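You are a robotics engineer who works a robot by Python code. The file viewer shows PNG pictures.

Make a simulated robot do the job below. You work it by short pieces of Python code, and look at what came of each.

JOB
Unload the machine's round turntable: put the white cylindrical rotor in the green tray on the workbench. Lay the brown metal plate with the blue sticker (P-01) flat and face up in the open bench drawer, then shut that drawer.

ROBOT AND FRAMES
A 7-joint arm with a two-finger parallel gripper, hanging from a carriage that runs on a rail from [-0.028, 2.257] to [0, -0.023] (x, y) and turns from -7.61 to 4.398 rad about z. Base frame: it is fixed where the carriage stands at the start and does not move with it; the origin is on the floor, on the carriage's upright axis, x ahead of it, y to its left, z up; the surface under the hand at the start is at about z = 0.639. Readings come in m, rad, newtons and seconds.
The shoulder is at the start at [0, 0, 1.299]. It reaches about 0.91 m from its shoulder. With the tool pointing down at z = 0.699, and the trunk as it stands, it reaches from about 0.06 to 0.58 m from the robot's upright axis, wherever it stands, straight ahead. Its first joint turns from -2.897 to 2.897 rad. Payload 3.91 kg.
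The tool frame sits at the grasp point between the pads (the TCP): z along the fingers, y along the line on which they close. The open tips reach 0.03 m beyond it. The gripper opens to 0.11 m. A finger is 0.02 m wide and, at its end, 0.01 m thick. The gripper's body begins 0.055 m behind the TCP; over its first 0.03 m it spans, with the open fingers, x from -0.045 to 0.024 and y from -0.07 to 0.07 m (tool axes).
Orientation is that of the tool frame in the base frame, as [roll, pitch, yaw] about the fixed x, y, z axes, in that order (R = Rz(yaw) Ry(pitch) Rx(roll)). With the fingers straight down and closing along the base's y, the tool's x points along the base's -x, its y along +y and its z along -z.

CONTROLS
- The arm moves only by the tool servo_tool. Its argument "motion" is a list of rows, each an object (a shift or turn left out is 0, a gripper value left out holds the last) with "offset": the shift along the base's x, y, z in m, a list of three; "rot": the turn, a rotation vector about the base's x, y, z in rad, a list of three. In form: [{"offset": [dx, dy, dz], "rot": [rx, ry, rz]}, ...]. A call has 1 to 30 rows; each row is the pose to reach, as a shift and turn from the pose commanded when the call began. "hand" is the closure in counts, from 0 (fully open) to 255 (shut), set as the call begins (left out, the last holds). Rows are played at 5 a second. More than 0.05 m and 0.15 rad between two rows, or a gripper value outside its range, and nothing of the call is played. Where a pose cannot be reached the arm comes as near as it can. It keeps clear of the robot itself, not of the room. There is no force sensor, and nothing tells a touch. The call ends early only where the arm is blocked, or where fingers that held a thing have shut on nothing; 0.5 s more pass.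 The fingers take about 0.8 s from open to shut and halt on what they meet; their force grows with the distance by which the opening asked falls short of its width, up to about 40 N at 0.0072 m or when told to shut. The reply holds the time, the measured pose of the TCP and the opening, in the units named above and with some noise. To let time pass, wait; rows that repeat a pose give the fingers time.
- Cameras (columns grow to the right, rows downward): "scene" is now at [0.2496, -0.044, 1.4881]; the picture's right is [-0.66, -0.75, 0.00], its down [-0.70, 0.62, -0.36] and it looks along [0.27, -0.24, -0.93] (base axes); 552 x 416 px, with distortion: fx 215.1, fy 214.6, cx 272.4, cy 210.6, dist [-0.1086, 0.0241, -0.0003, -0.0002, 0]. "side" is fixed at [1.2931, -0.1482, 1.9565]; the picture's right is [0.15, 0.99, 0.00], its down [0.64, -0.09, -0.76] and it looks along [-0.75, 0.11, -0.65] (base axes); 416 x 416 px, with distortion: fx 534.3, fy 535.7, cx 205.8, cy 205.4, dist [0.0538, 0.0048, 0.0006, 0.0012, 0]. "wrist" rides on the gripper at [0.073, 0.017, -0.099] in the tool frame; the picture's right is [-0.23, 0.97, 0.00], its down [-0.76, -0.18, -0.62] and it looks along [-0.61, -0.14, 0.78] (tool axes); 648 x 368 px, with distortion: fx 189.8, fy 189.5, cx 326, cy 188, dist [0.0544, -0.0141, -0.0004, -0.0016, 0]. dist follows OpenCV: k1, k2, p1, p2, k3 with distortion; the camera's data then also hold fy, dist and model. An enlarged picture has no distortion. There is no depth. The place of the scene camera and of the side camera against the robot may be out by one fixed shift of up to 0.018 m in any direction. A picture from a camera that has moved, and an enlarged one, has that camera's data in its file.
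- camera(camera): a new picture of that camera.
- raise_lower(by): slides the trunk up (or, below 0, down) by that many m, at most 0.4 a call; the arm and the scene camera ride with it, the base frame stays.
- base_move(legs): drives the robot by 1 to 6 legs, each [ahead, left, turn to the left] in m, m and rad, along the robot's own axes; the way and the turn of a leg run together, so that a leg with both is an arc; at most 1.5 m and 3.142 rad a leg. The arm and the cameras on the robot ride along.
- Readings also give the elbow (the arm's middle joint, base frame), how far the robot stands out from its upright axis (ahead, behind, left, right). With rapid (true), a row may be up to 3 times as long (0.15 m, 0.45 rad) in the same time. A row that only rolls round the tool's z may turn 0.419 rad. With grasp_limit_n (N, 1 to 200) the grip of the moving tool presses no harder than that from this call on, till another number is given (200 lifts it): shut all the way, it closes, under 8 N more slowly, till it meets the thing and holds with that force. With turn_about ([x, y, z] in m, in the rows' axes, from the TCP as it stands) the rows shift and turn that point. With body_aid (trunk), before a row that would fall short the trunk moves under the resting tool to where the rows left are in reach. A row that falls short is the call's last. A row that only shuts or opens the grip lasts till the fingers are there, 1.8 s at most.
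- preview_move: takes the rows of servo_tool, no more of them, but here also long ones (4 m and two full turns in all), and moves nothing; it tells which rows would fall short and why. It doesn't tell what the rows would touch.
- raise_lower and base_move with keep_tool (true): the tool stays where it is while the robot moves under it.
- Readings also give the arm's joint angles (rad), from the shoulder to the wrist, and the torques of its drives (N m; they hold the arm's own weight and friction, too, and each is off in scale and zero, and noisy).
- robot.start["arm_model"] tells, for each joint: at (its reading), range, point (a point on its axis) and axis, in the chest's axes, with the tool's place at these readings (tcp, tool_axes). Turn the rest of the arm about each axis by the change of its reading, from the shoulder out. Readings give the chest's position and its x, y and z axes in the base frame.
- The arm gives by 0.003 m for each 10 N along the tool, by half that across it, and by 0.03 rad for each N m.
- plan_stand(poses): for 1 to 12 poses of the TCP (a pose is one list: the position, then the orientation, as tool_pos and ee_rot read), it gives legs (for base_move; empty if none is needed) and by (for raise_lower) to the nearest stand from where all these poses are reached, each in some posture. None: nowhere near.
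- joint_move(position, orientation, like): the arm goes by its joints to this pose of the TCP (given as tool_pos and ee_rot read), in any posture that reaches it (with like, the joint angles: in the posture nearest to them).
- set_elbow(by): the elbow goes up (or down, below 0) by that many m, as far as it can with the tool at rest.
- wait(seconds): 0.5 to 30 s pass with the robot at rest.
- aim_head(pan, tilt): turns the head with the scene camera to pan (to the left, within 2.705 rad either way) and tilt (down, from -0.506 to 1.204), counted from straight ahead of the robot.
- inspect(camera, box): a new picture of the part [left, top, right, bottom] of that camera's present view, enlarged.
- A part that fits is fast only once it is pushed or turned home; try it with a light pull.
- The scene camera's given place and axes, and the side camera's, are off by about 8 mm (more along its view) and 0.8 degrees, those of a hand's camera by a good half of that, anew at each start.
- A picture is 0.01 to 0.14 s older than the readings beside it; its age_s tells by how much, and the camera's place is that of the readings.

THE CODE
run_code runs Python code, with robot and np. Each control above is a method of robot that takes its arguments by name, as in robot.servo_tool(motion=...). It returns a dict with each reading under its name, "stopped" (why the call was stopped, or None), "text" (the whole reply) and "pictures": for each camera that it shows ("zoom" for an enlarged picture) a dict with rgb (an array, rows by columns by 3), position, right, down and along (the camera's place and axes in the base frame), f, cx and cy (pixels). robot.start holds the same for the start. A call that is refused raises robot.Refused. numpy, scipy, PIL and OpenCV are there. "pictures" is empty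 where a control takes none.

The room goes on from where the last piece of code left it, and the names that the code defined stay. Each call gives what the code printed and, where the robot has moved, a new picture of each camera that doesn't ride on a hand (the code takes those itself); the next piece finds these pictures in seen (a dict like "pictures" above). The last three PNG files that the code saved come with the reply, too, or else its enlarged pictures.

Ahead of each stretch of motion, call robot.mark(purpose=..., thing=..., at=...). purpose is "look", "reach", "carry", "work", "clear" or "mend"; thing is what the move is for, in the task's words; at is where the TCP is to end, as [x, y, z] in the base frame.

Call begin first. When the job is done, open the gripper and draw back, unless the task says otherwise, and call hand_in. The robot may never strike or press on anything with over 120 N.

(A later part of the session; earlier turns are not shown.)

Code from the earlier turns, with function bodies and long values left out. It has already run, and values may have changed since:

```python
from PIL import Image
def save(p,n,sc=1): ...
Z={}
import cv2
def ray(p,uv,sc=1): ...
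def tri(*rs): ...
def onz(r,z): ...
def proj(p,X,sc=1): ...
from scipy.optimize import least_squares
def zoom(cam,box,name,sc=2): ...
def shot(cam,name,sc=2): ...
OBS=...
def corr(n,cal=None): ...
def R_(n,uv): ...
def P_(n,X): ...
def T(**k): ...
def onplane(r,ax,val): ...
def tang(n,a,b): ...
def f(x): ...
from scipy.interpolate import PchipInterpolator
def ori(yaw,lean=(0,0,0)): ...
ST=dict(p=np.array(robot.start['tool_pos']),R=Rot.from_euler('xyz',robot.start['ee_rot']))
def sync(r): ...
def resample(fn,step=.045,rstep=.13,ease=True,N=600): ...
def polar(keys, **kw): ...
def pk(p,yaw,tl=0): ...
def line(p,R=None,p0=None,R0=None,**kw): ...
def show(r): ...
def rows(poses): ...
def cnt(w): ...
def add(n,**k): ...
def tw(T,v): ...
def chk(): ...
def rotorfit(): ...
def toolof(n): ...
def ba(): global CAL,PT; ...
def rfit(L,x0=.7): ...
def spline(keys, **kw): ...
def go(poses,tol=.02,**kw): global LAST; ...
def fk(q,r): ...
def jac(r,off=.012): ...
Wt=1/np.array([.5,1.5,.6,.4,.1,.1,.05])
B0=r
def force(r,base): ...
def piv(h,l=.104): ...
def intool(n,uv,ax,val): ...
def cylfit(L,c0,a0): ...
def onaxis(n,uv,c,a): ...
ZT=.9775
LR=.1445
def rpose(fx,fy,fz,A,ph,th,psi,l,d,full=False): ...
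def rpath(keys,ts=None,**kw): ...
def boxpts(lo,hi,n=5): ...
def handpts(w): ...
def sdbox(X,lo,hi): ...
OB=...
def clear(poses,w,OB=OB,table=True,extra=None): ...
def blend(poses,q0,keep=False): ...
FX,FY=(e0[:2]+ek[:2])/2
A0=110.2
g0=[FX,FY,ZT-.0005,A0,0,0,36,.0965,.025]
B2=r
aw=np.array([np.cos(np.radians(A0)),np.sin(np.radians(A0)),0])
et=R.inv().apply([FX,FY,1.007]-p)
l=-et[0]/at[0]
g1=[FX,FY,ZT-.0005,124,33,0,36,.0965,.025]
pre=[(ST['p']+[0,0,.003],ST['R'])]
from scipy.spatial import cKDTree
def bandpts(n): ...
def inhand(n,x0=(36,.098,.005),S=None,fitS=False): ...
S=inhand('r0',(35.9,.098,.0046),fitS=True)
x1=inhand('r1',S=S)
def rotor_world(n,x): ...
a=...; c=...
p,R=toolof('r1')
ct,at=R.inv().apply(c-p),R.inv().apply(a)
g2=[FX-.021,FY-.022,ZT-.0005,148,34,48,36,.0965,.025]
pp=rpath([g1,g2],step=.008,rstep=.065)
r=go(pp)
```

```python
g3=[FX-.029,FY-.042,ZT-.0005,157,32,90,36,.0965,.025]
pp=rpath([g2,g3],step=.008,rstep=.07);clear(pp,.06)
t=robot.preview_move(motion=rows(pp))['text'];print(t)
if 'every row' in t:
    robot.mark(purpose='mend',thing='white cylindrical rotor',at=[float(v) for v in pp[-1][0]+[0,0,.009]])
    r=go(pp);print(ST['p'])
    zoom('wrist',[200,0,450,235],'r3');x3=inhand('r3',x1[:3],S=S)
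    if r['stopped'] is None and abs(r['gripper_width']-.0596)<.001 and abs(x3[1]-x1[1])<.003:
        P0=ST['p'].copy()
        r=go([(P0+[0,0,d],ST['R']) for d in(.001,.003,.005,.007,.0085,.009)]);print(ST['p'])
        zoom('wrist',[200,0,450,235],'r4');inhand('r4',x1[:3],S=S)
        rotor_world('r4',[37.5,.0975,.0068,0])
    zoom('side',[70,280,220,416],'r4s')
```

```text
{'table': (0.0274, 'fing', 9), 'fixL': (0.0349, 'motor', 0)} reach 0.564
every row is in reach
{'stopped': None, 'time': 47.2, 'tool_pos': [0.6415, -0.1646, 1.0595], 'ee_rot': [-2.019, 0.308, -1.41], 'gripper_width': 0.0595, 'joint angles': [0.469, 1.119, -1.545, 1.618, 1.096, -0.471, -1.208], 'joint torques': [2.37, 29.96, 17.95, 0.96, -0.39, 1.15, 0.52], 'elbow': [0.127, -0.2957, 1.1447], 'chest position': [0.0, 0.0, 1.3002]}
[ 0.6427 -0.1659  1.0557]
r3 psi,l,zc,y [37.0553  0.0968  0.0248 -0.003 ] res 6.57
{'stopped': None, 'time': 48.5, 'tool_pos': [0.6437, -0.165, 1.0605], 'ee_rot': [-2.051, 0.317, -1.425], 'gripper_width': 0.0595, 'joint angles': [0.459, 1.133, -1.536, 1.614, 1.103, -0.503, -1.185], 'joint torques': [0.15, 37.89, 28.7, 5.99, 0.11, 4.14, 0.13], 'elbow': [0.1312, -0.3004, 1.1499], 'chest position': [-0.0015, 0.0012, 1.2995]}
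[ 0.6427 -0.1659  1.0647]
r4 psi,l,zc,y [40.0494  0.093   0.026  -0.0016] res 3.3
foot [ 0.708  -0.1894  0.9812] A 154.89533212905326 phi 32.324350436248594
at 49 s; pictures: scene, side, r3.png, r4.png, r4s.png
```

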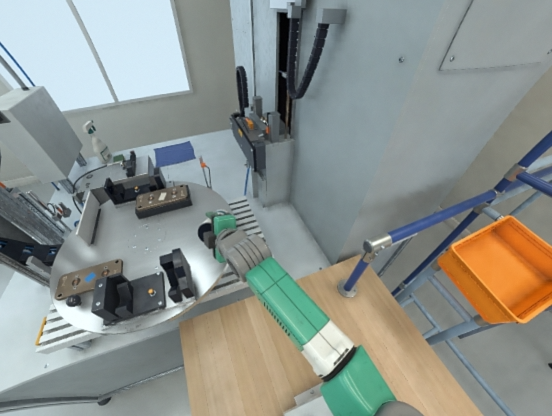

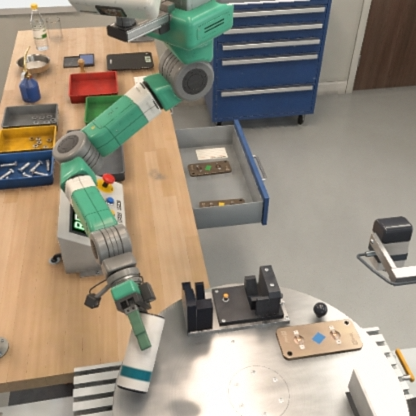

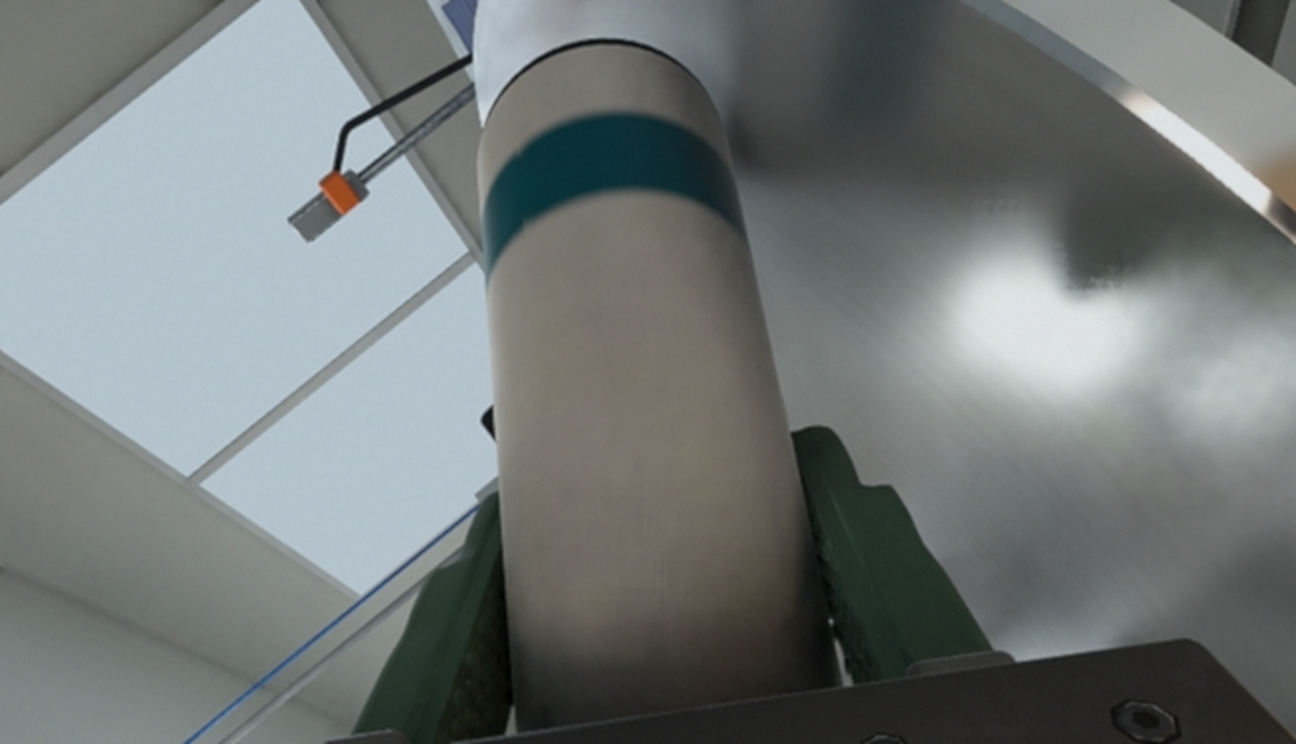

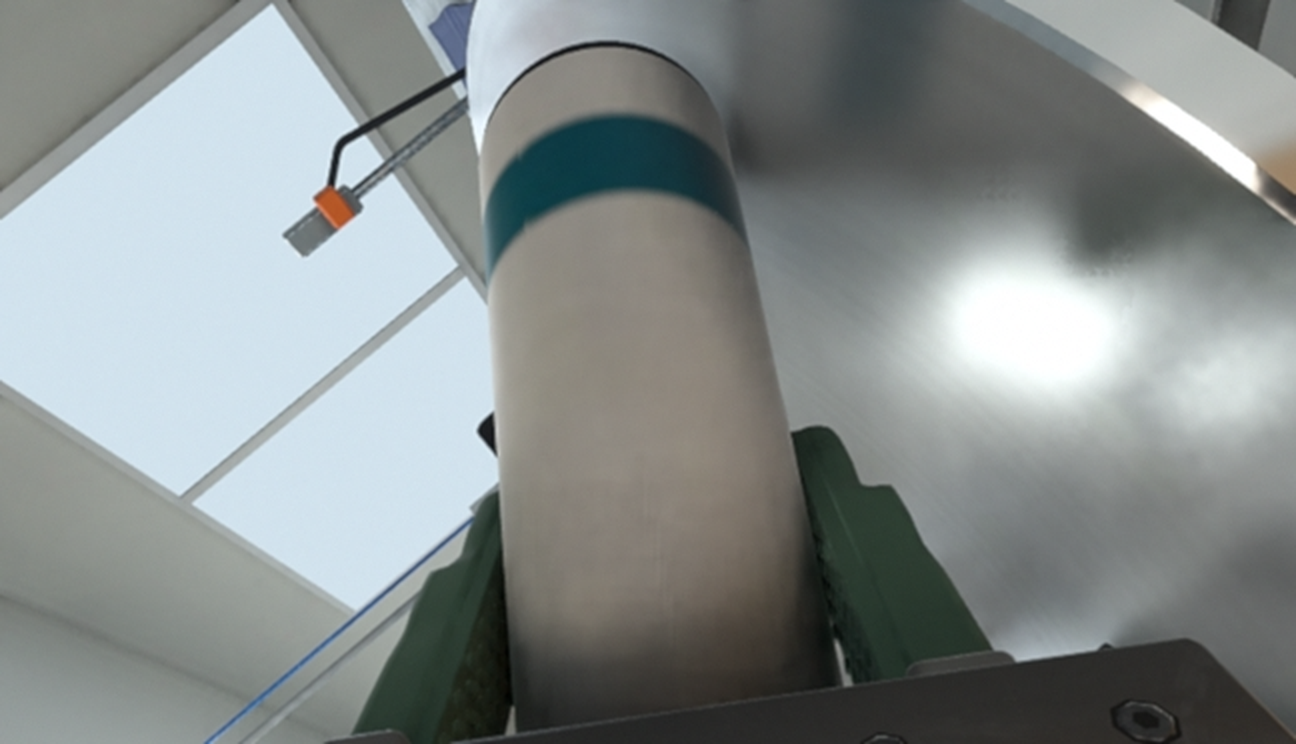

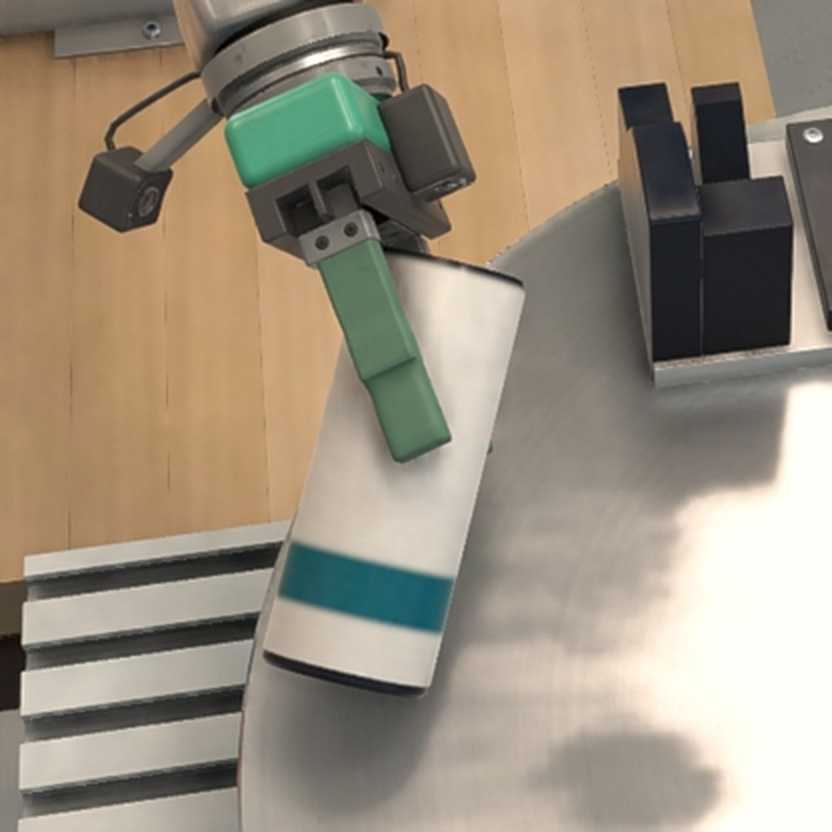

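```python
Rb=LAST['chest axes']
UN=[([-1.709,1.445,-1.136,2.089,1.679,-2.011,-2.487],[.18,23.63,10.5,-1.13,.08,-.11,.13]),
([-0.428,1.623,-1.571,0.915,1.616,-1.602,-1.058],[0.6,35.62,8.92,-1.03,-0.01,-0.07,0.17]),
([-0.45,1.459,-1.597,0.85,1.506,-1.478,-1.094],[0.72,35.32,8.34,-0.48,0.02,-0.08,0.17]),
([-0.419,1.569,-1.55,0.904,1.557,-1.581,-1.072],[0.13,34.88,9.18,-0.66,0.06,-0.1,0.18]),
([-0.529,1.442,-1.552,0.688,1.41,-1.337,-1.159],[0.59,37.43,7.18,-0.33,-0.09,-0.07,0.14]),
(B0['joint angles'],B0['joint torques']),(B2['joint angles'],B2['joint torques'])]
def greg(q):
    pts,axs,p,R=fk(q,LAST);Y=np.zeros((7,3))
    for j,(X,nj) in enumerate([(pts[3],3),(pts[5],5),(p,7)]):
        Y[:nj,j]=np.cross(axs[:nj],X-pts[:nj])[:,2]
    return Y
mm=np.linalg.lstsq(np.vstack([greg(q)*Wt[:,None] for q,t in UN]),np.concatenate([np.array(t)*Wt for q,t in UN]),rcond=None)[0];print(mm)
for q,t in UN: print(np.round(t-greg(q)@mm,2))
def load(r,ct):
    pts,axs,p,R=fk(r['joint angles'],r);X=p+R@np.array(ct);J=np.cross(axs,X-pts)
    d=np.array(r['joint torques'])-greg(r['joint angles'])@mm;w=1/np.array([.7,1.2,.7,.5,.25,.25,.25])
    return np.linalg.lstsq(J*w[:,None],d*w,rcond=None)[0],np.round(d/J[:,2],1)[[1,2,3,5]]
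COM=[.0151,0,.0256]
print('load',load(LAST,COM))
c,a=cylfit([tang('r4s',(268,645),(343,352)),tang('r4s',(432,680),(523,295)),tang('r4',(482,190),(513,700)),tang('r4',(735,170),(835,660))],[.66,-.17,1.045],[-.77,.36,.53])
p,R=toolof('r4');ct,at=R.inv().apply(c-p),R.inv().apply(a);print(ct-at*ct[0]/at[0],np.degrees(np.arctan2(-at[0],-at[2])),at)
print('l',-ct[0]/at[0]-onaxis('r4s',(264,657),c,a),-ct[0]/at[0]-onaxis('r4s',(427,694),c,a))
def gpose(gx,gy,gz,A,ph,th,psi=36,l=.0965,d=.025):
    p,R,e,a=rpose(0,0,0,A,ph,th,psi,l,d,True);return p-(e+l*a)+[gx,gy,gz],R
def gpath(keys,ts=None,**kw):
    K=np.array(keys,float);I=PchipInterpolator(np.linspace(0,1,len(K)) if ts is None else ts,K)
    return resample(lambda t:gpose(*I(t)),N=200,**kw)
gg=ST['p']+ST['R'].apply([0,0,.005]);h0=list(gg)+[157,32,90];print(gpose(*h0)[0]-ST['p'],(gpose(*h0)[1]*ST['R'].inv()).magnitude())
h1=list(gg+[0,0,.001])+[157,24,92]
robot.mark(purpose='carry',thing='white cylindrical rotor',at=[-.645,-.225,.838])
r=go(gpath([h0,h1],step=.008,rstep=.03));print(ST['p'],load(r,COM))
zoom('wrist',[200,0,450,235],'r5');rotor_world('r5',[36,.098,.005,0]);zoom('side',[70,280,220,416],'r5s')
```

```text
[56.8146 16.8916  7.2596]
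[ 0.22 -2.19  0.87 -0.7   0.08 -0.11  0.13]
[ 0.61  1.09 -0.15 -0.72 -0.02 -0.07  0.17]
[ 0.73  0.61 -0.29 -0.96  0.01 -0.08  0.17]
[ 0.14  0.23  0.16 -0.8   0.06 -0.11  0.18]
[ 0.6   1.7  -0.44 -1.07  0.   -0.28  0.14]
[-1.32 -1.03 -0.54 -0.8   0.57 -0.04  0.16]
[ 0.01  0.42 -0.88 -0.45 -0.08 -0.02  0.15]
load (array([ 0.0891, -4.295 , 21.3493]), array([31. , 32.3,  7.9, 13.7]))
res [-0.0009 -0.0011 -0.0009 -0.0012  0.     -0.0002 -0.     -0.0002]
[ 0.     -0.0002  0.0048] 36.118534849354546 [-0.5894 -0.0068 -0.8078]
l 0.09992418415199535 0.09992180691562748
[ 0.  0. -0.] 0.0
{'stopped': None, 'time': 50.4, 'tool_pos': [0.6412, -0.1638, 1.0609], 'ee_rot': [-1.923, 0.288, -1.4], 'gripper_width': 0.0596, 'joint angles': [0.489, 1.052, -1.529, 1.635, 0.983, -0.405, -1.192], 'joint torques': [0.18, 39.37, 33.97, 8.32, -0.77, 6.64, -0.5], 'elbow': [0.121, -0.286, 1.1266], 'chest position': [-0.0009, 0.001, 1.3]}
[ 0.6424 -0.1658  1.0651] (array([13.4277, -6.9141, 27.8433]), array([40.3, 44. , 12.3, 24.4]))
foot [ 0.7136 -0.1896  0.9909] A 157.0456383550358 phi 25.64779131583901
at 50 s; pictures: scene, side, r5.png, r5s.png
```

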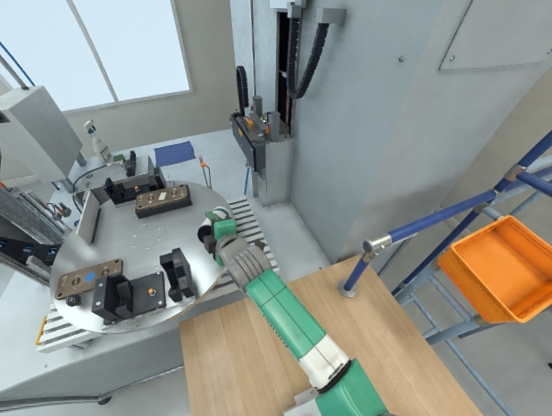

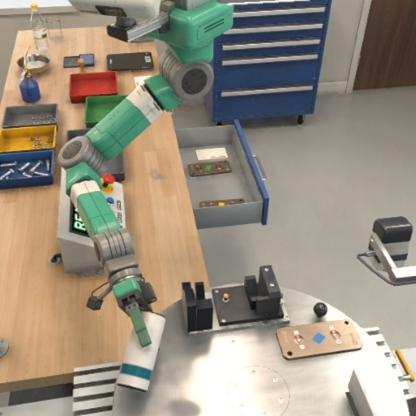

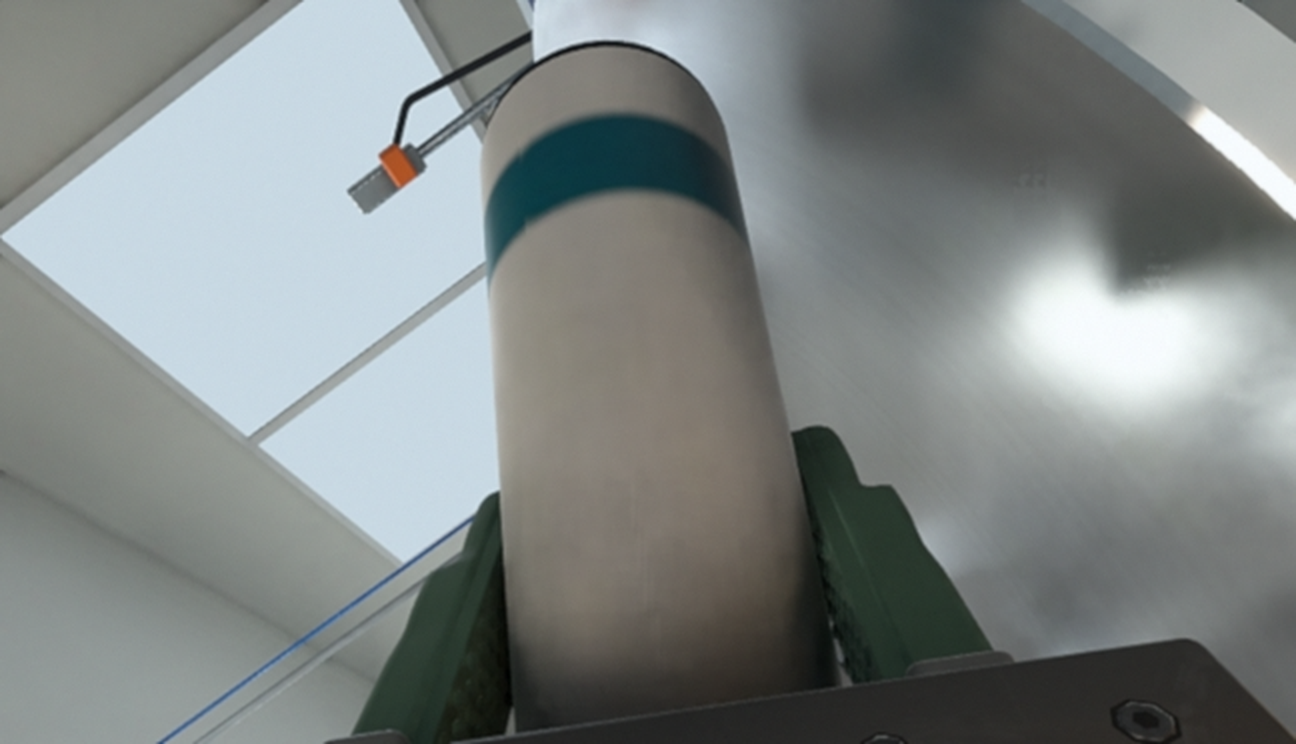

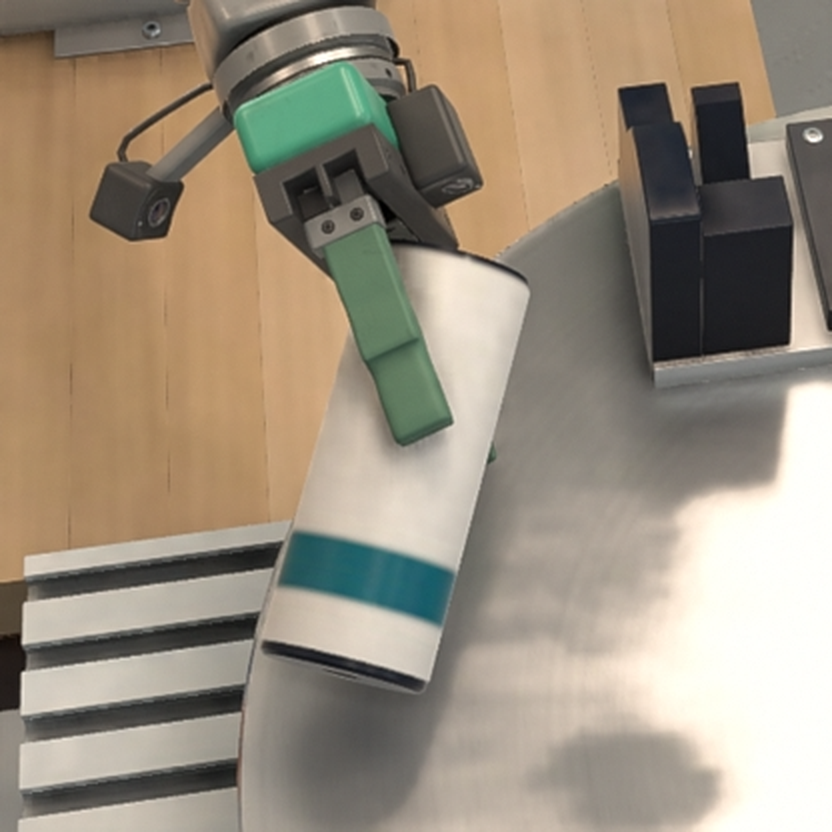

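```python
def smooth(fn,step,rstep,ramp=4,N=400):
    ts=np.linspace(0,1,N);Ps=[fn(t) for t in ts]
    d=np.r_[0,np.cumsum([max(np.linalg.norm(b[0]-a[0])/step,(b[1]*a[1].inv()).magnitude()/rstep) for a,b in zip(Ps,Ps[1:])])]
    rp=(np.arange(ramp)+.5)/ramp;w=np.r_[rp,np.ones(max(int(np.ceil(d[-1]-ramp)),0)),rp[::-1]]
    return [fn(t) for t in np.interp(np.cumsum(w)/w.sum()*d[-1],d,ts)]
def gpolar(keys,step,rstep,ramp=4):
    K=np.array(keys,float)
    d=np.r_[0,np.cumsum(np.sqrt((np.radians(np.diff(K[:,0]))*K[1:,1])**2+np.diff(K[:,1])**2+np.diff(K[:,2])**2))]
    I=PchipInterpolator(d/d[-1],K)
    def fn(t):
        v=I(t);a=np.radians(v[0]);return gpose(v[1]*np.cos(a),v[1]*np.sin(a),*v[2:])
    return smooth(fn,step,rstep,ramp)
def gk(h): return [np.degrees(np.arctan2(h[1],h[0])),np.hypot(h[0],h[1])]+list(h[2:])
at=np.array([-.588,0,-.809]);ut=np.array([.809,0,-.588])
HELD=np.array([np.array([0,0,.005])+s*at+.03*(np.cos(t)*ut+np.sin(t)*np.array([0,1,0])) for s in np.linspace(-.099,.047,8) for t in np.linspace(0,6.28,16)])
OB.update(panel=([-.14,-.39,.8],[.22,-.17,.955]),grey=([-.507,-.40,.8],[-.17,-.19,.843]),
 tE=([-.557,-.333,.8],[-.547,-.125,.843]),tW=([-.754,-.333,.8],[-.743,-.125,.843]),tN=([-.754,-.134,.8],[-.547,-.123,.843]),tS=([-.754,-.334,.8],[-.547,-.323,.843]))
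m1=[-42,.55,1.19,102,6,93]
pa=gpolar([gk(h1),[-18,.635,1.115,140,12,93],[-28,.575,1.175,118,6,93],m1],.026,.07);print(len(pa));clear(pa,.06,extra=HELD)
h2=[-.655,-.225,.96,-20,15,93]
pb=gpolar([m1,[-95,.53,1.16,48,6,93],[-140,.60,1.06,2,7,93],gk(h2)],.0495,.14,ramp=5);print(len(pb));clear(pb,.06,extra=HELD)
ZF=.804
t0=[-.718,-.205,ZF,-20,33,90,36,.098,.025];t1=[-.718,-.222,ZF,-8,33,45,36,.098,.025];t2=[-.718,-.232,ZF,3,33,0,36,.098,.025];t3=[-.718,-.232,ZF,3,0,0,54,.0934,.0146]
pc=rpath([t0,t1,t2,t3],step=.02,rstep=.15,ease=False);clear(pc,.06,extra=HELD)
t=robot.preview_move(motion=rows(pa[3::4]+pa[-1:]+pb[2::3]+pb[-1:]+pc[::2]+pc[-1:]))['text'];print(t)
if 'every row' in t:
    r=go(pa);zoom('wrist',[200,0,450,235],'r6')
```

```text
21
{'table': (0.0392, 'fing', 0), 'fixL': (0.0458, 'held', 0)} reach 0.531
30
{'pole': (0.0501, 'held', 2)} reach 0.572
{'tE': (0.0076, 'held', 14), 'grey': (0.0428, 'motor', 14), 'tN': (0.04, 'held', 0), 'tW': (-0.005, 'held', 1), 'tS': (0.0478, 'fing', 14)} reach 0.656
every row is in reach
{'stopped': None, 'time': 56.1, 'tool_pos': [0.4062, -0.3625, 1.1917], 'ee_rot': [-1.632, 0.108, -2.308], 'gripper_width': 0.0594, 'joint angles': [0.934, 0.374, -1.145, 2.297, -0.091, -0.977, -1.068], 'joint torques': [0.66, 25.56, 10.06, 13.81, -3.72, 6.52, -0.56], 'elbow': [0.0073, -0.1479, 0.9757], 'chest position': [-0.0012, 0.0015, 1.2997]}
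at 56 s; pictures: scene, side, r6.png
```

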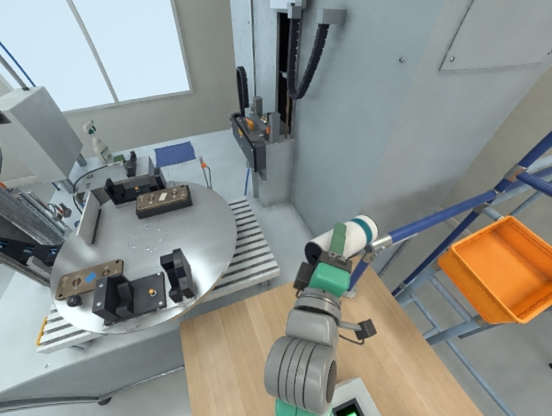

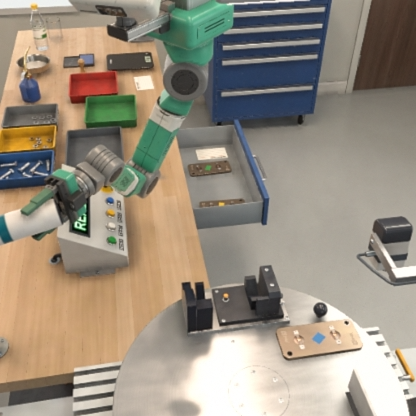

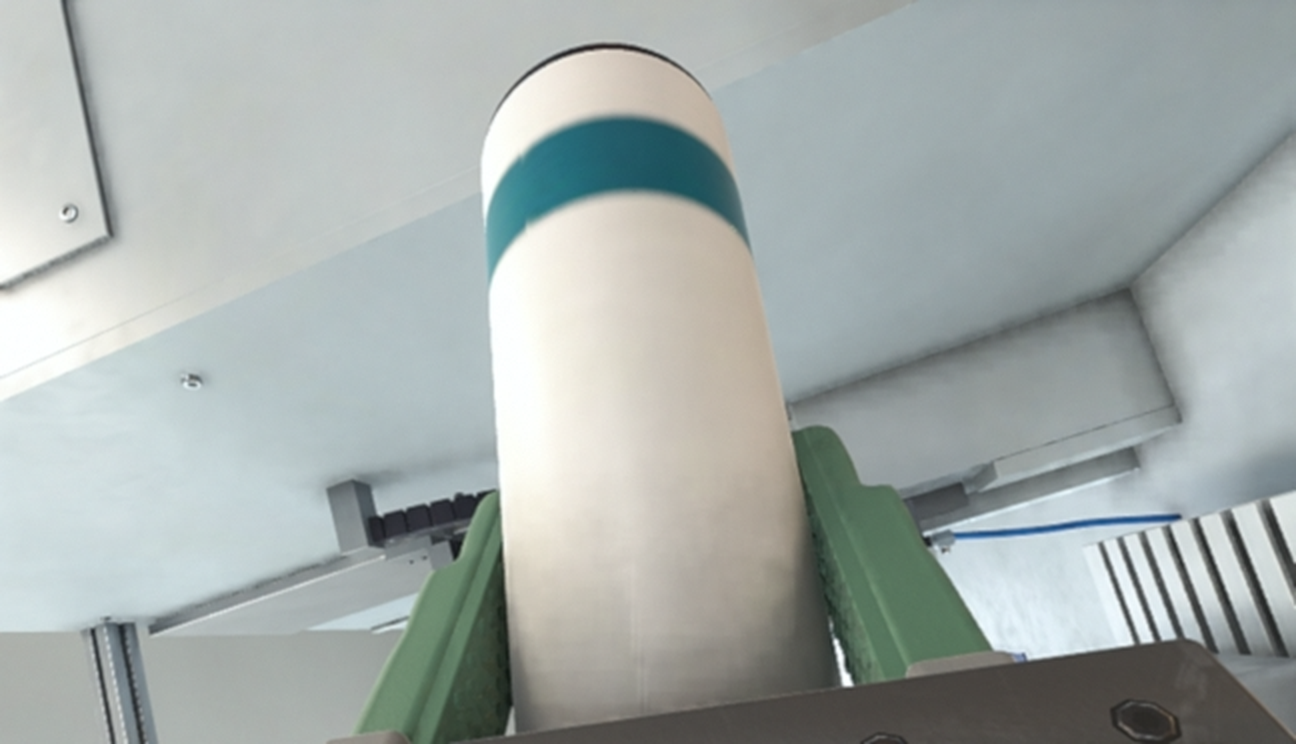

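```python
r=robot.set_elbow(by=0.30);show(r);LAST=r
zoom('wrist',[200,0,450,235],'r7')
print(ST['p'],ST['R'].as_euler('xyz'),toolof('r7')[0],toolof('r7')[1].as_euler('xyz'))
```

```text
{'stopped': None, 'time': 58.4, 'tool_pos': [0.4057, -0.362, 1.1913], 'ee_rot': [-1.631, 0.109, -2.306], 'gripper_width': 0.0594, 'joint angles': [1.026, 1.545, -1.861, 2.299, -0.227, -1.208, 0.297], 'joint torques': [0.42, 32.1, 33.25, 0.84, -9.95, -1.62, -0.55], 'elbow': [-0.0618, -0.3524, 1.2796], 'chest position': [-0.0008, 0.0016, 1.2997]}
[ 0.405  -0.3647  1.1903] [-1.6251  0.1037 -2.3094] [ 0.4074 -0.3612  1.1913] [-1.6294  0.1077 -2.306 ]
at 58 s; pictures: scene, side, r7.png
```

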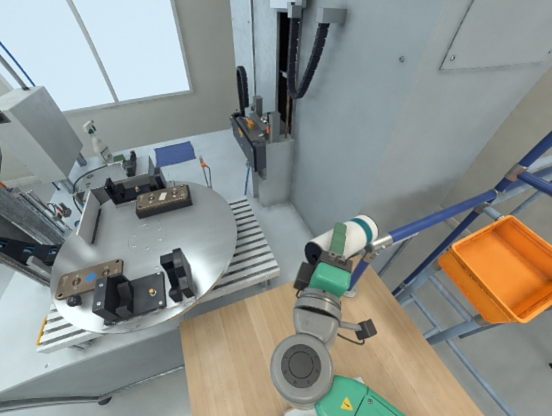

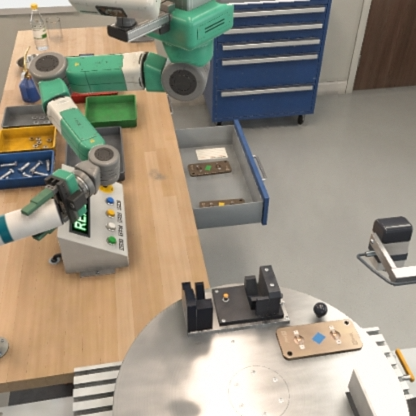

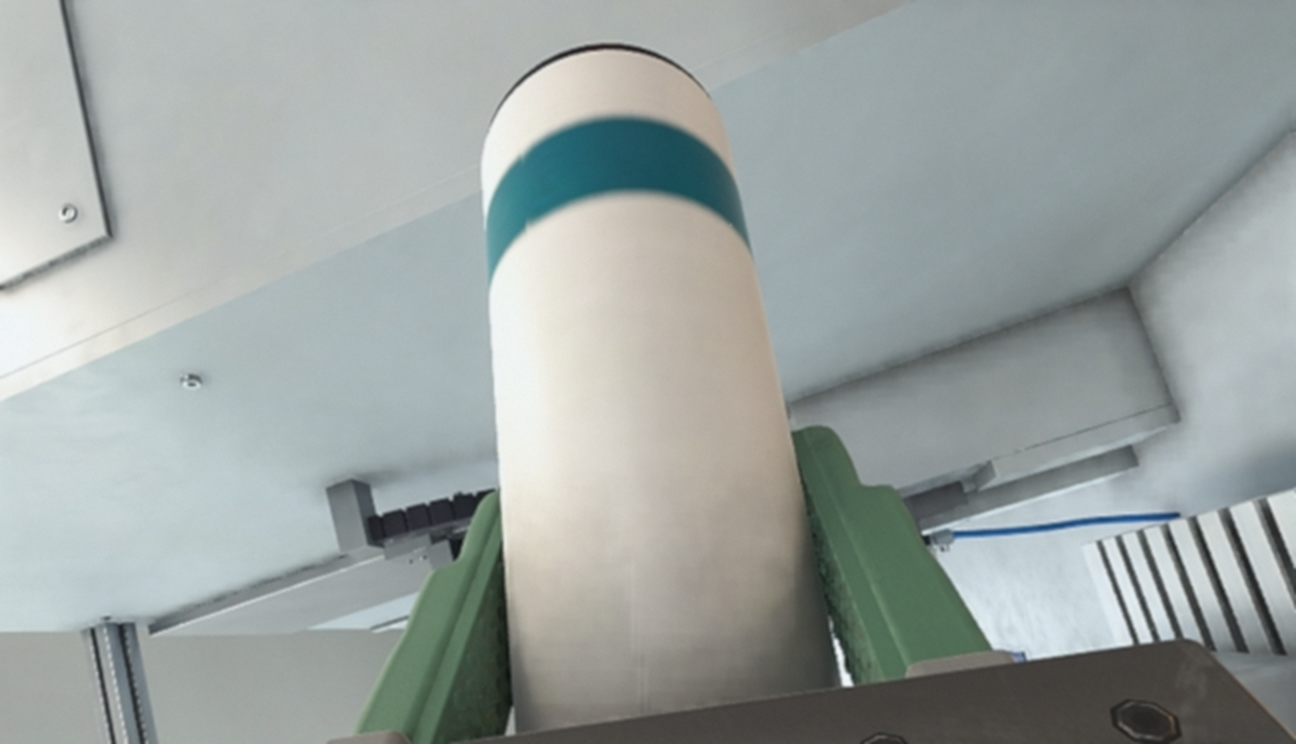

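```python
h2=[-.645,-.222,1.02,-20,10,93]
pb=gpolar([m1,[-80,.56,1.19,63,6,93],[-130,.61,1.14,12,6,93],gk(h2)],.0497,.14,ramp=4);print(len(pb));clear(pb,.06,extra=HELD)
t=robot.preview_move(motion=rows(pb[:30]))['text'];print(t)
if 'every row' in t and len(pb)<=30:
    robot.mark(purpose='carry',thing='white cylindrical rotor',at=[-.62,-.228,.845])
    r=go(pb);zoom('wrist',[200,0,450,235],'r8');shot('wrist','w9');zoom('side',[50,30,190,150],'r8s');print(ST['p'],toolof('r8')[0])
```

```text
30
{'pole': (0.0504, 'held', 2)} reach 0.539
every row is in reach
{'stopped': None, 'time': 65.3, 'tool_pos': [-0.6355, -0.2215, 1.0193], 'ee_rot': [-1.697, 0.164, 1.832], 'gripper_width': 0.0594, 'joint angles': [2.704, 1.471, -2.173, 1.627, -0.358, -1.072, 0.775], 'joint torques': [0.49, 51.03, 29.39, -2.76, -7.8, -4.19, -0.45], 'elbow': [-0.3397, 0.0994, 1.2412], 'chest position': [0.0007, 0.0, 1.2984]}
[-0.6402 -0.2206  1.0206] [-0.6347 -0.2225  1.0209]
at 65 s; pictures: scene, side, r8.png, w9.png, r8s.png
```

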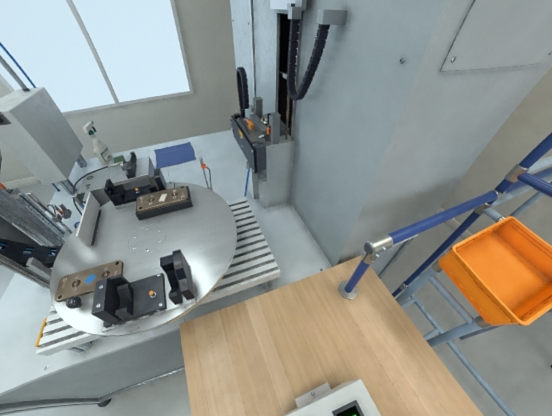

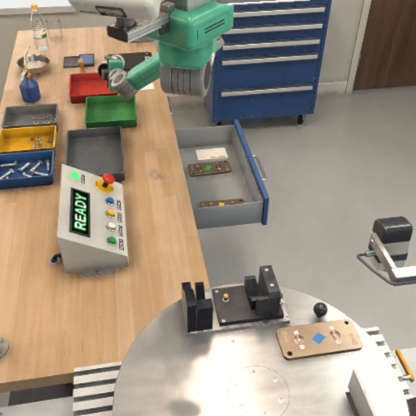

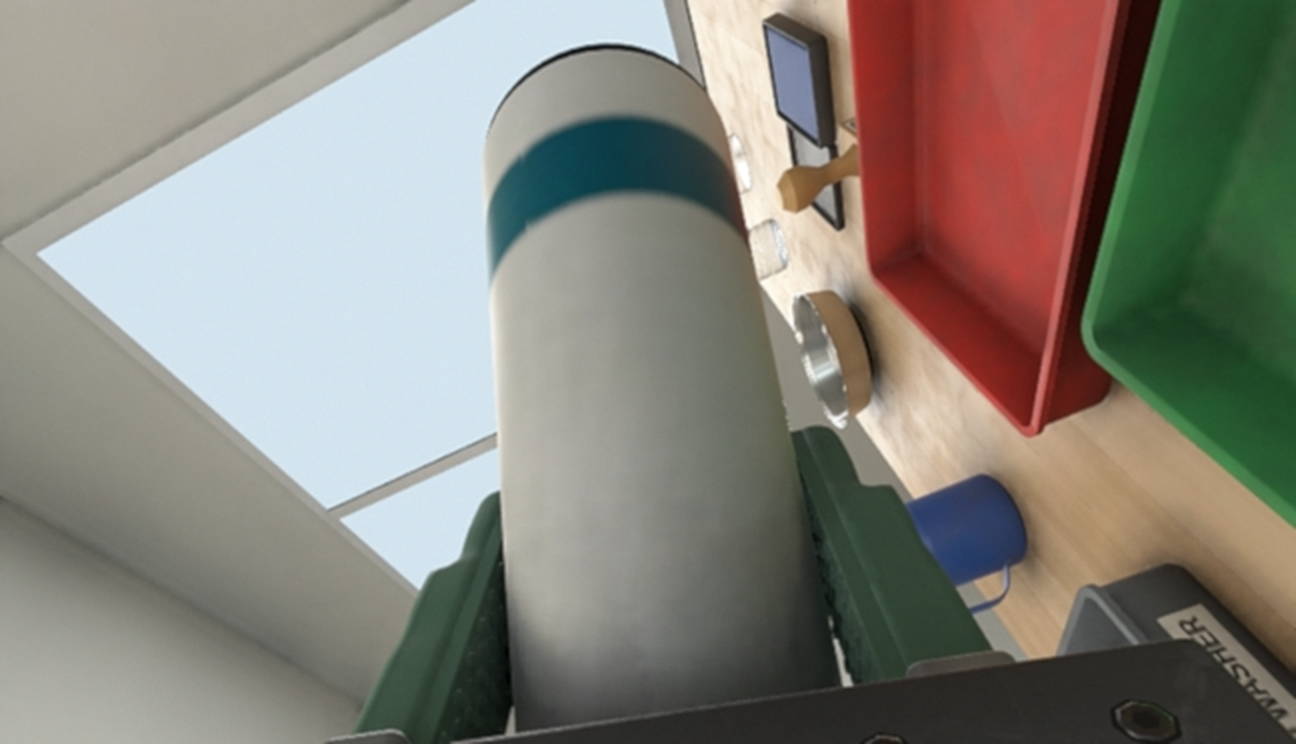

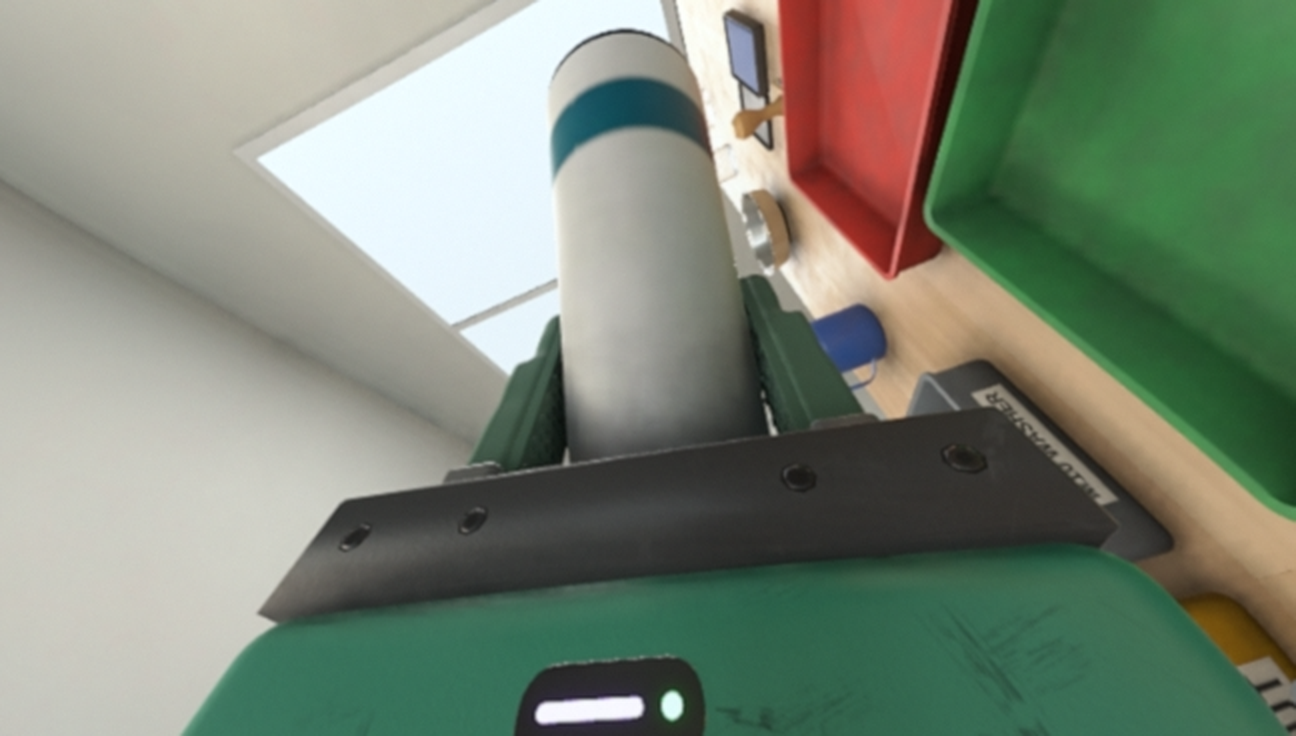

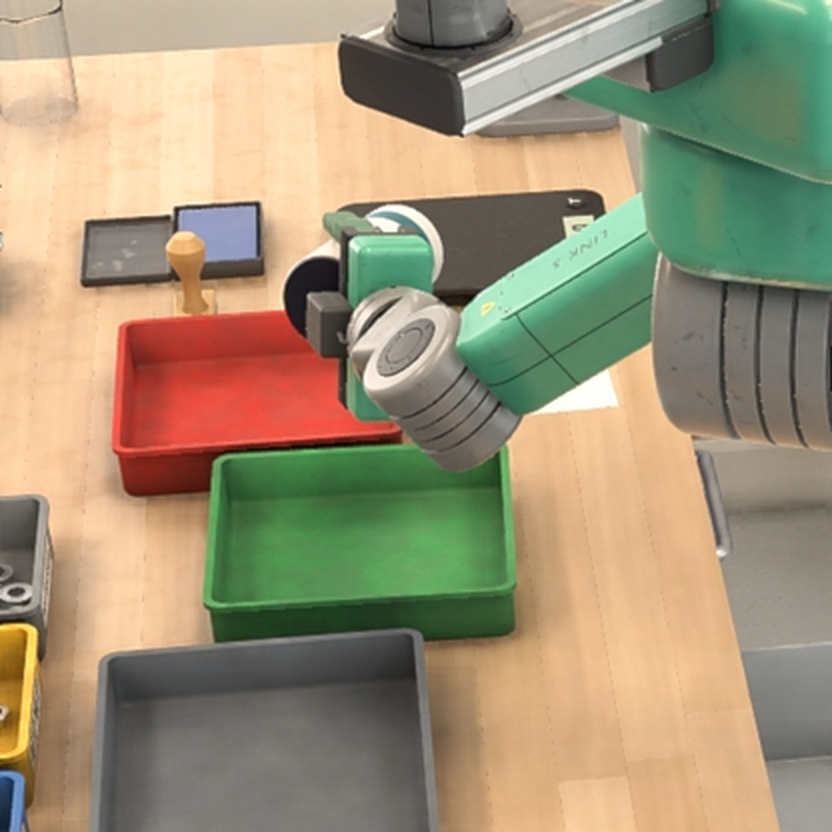

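```python
for k in OBS: OBS[k].pop('n2',None)
sd=ba()
for k in 'stud_o stud_i hole_o hole_i ball fs_a hub0 ts p5ha p3hb pscrew'.split(): print(k,PT[k],sd[k])
zoom('wrist',[430,0,648,270],'t1');zoom('side',[75,85,145,135],'t2')
```

```text
cost 28.578870870739966 n 157
[[-0.0054 -0.0044 -0.0033]
 [-0.0082  0.0123  0.0008]
 [ 0.001   0.001   0.0076]
 [ 0.0016  0.0093 -0.0009]
 [-0.0014  0.0022  0.0047]
 [ 0.0043 -0.0016 -0.0058]
 [ 0.0109 -0.0016 -0.0097]]
stud_o [0.6487 0.2381 0.9912] [0.0006 0.0007 0.0012]
stud_i [0.6505 0.1585 0.9911] [0.0005 0.0007 0.0012]
hole_o [0.6212 0.2747 0.9888] [0.0006 0.0007 0.0012]
hole_i [0.6797 0.1305 0.9889] [0.0006 0.0007 0.0012]
ball [0.5861 0.2258 0.9992] [0.0006 0.0007 0.0012]
fs_a [0.5929 0.1477 0.9923] [0.0005 0.0007 0.0012]
hub0 [0.7061 0.0479 0.9793] [0.0005 0.0007 0.0012]
ts [0.6272 0.0209 0.9793] [0.0005 0.0006 0.0012]
p5ha [-0.4189  0.0749  0.6465] [0.0011 0.001  0.0017]
p3hb [-0.2269  0.2306  0.6466] [0.0011 0.0009 0.0017]
pscrew [ 0.2168 -0.2864  0.8058] [0.0014 0.0011 0.0019]
at 65 s; pictures: t1.png, t2.png
```

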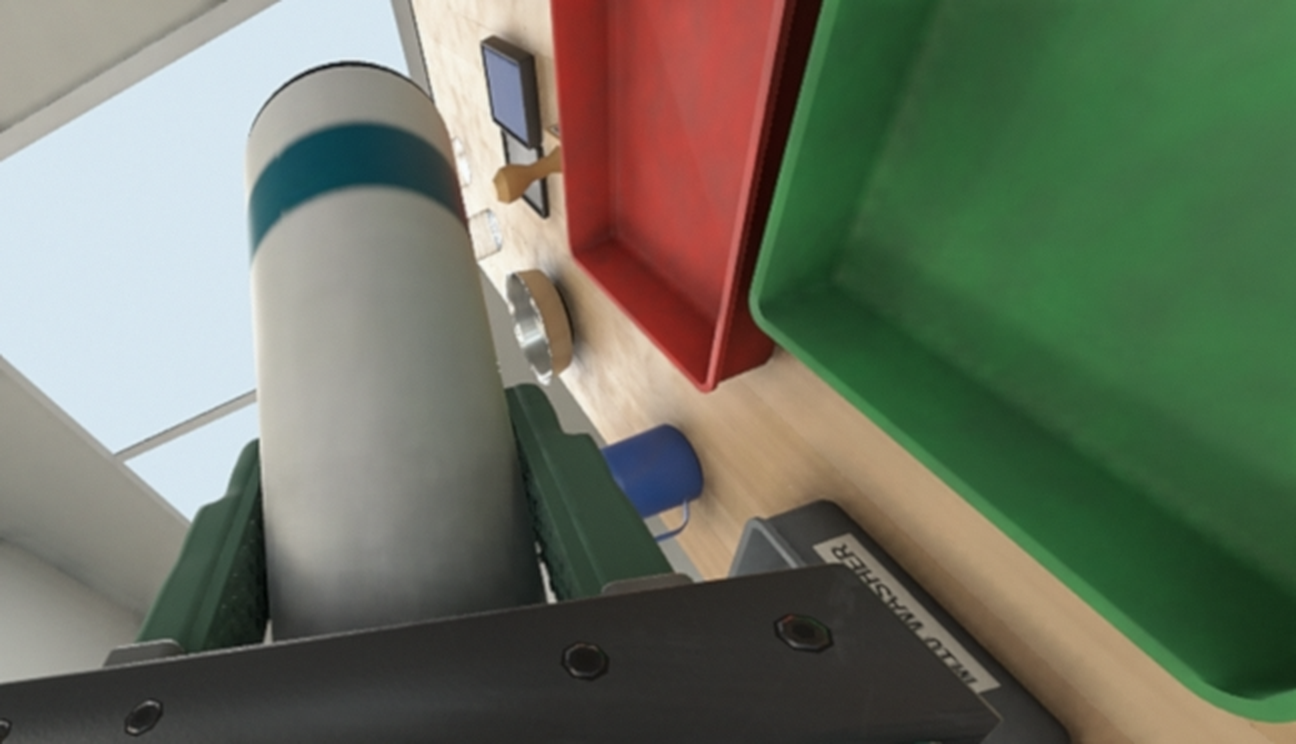

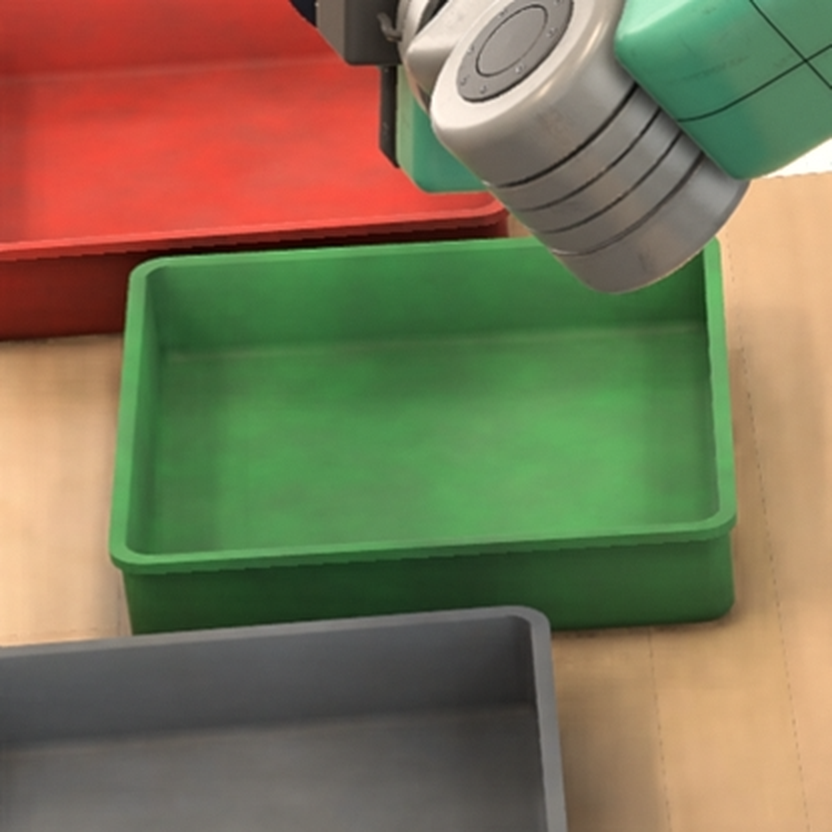

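```python
def line2(A,B,ax,val):
    (oA,nA),(oB,nB)=A,B;d=np.cross(nA,nB);d/=d[ax];return np.linalg.solve(np.array([nA,nB,np.eye(3)[ax]]),[nA@oA,nB@oB,val]),d
print('far rim outer',line2(tang('t2',(170,256),(520,238)),tang('t1',(822,0),(755,270)),1,-.27))
print('far rim inner',line2(tang('t2',(175,266),(520,248)),tang('t1',(838,0),(766,275)),1,-.27))
print('floor edge',line2(tang('t2',(170,353),(690,321)),tang('t1',(940,0),(835,270)),1,-.27))
print('floor corner',T(t2=(160,354),t1=(828,284)),'rim corner',T(t2=(133,265),t1=(751,315)),T(t2=(133,553),t1=(1240,697)))
for uv in[(170,553),(690,521),(720,500),(706,290),(146,290),(128,530),(175,266)]: print(onz(R_('t2',uv),.841))
for uv in[(800,345),(1180,668),(838,0),(766,275),(1290,690)]: print('w',onz(R_('t1',uv),.841))
```

```text
far rim outer (array([-0.7766, -0.27  ,  0.8271]), array([-0.007 ,  1.    , -0.0225]))
far rim inner (array([-0.7691, -0.27  ,  0.8271]), array([-0.0243,  1.    , -0.0312]))
floor edge (array([-0.7598, -0.27  ,  0.7983]), array([0.0385, 1.    , 0.0119]))
floor corner (array([-0.7468, -0.3246,  0.8098]), np.float64(0.0037)) rim corner (array([-0.7513, -0.3289,  0.842 ]), np.float64(0.0028)) (array([-0.5605, -0.3275,  0.8403]), np.float64(0.0035))
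[-0.552 -0.313  0.841]
[-0.548 -0.144  0.841]
[-0.56   -0.1335  0.841 ]
[-0.7017 -0.1307  0.841 ]
[-0.7291 -0.3232  0.841 ]
[-0.5685 -0.3268  0.841 ]
[-0.7449 -0.3134  0.841 ]
w [-0.7239 -0.3298  0.841 ]
w [-0.5716 -0.3367  0.841 ]
w [-0.7523 -0.2158  0.841 ]
w [-0.7535 -0.3105  0.841 ]
w [-0.5604 -0.3208  0.841 ]
at 65 s; pictures: none, as the robot has not moved
```

```python
def overlay(n,polys,out):
    im=np.array(Image.open(n+'.png').convert('RGB')).copy()
    for P in polys:
        U=np.array([P_(n,X) for X in P]);cv2.polylines(im,[np.round(U*16).astype(np.int32)],False,(255,255,0),1,cv2.LINE_AA,4)
    Image.fromarray(im).save(out)
def handpolys(Tt,psi=36,l=.098,zc=.005):
    psi=np.radians(psi);at=np.array([-np.sin(psi),0,-np.cos(psi)]);ut=np.array([np.cos(psi),0,-np.sin(psi)]);t=np.linspace(0,2*np.pi,40)
    Q=[np.array([0,0,zc])+s*at+.03*(np.outer(np.cos(t),ut)+np.outer(np.sin(t),[0,1,0])) for s in(-l,LR-l)]
    Q+=[np.array([[.024,.053,z],[-.024,.053,z],[-.024,-.053,z],[.024,-.053,z],[.024,.053,z]]) for z in(-.055,-.073)]
    Q+=[np.array([[.01,y,-.05],[.01,y,.03],[-.01,y,.03],[-.01,y,-.05]]) for y in(-.04,.04)]
    return [Tt[0]+Tt[1].apply(q) for q in Q]
zoom('side',[85,45,155,115],'t3');overlay('t3',handpolys(toolof('t1')),'ov1.png');overlay('r5s',handpolys(toolof('r5')),'ov2.png');overlay('q2',handpolys(toolof('w8'),l=.099),'ov3.png')
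```

```text
at 65 s; pictures: ov1.png, ov2.png, ov3.png
```

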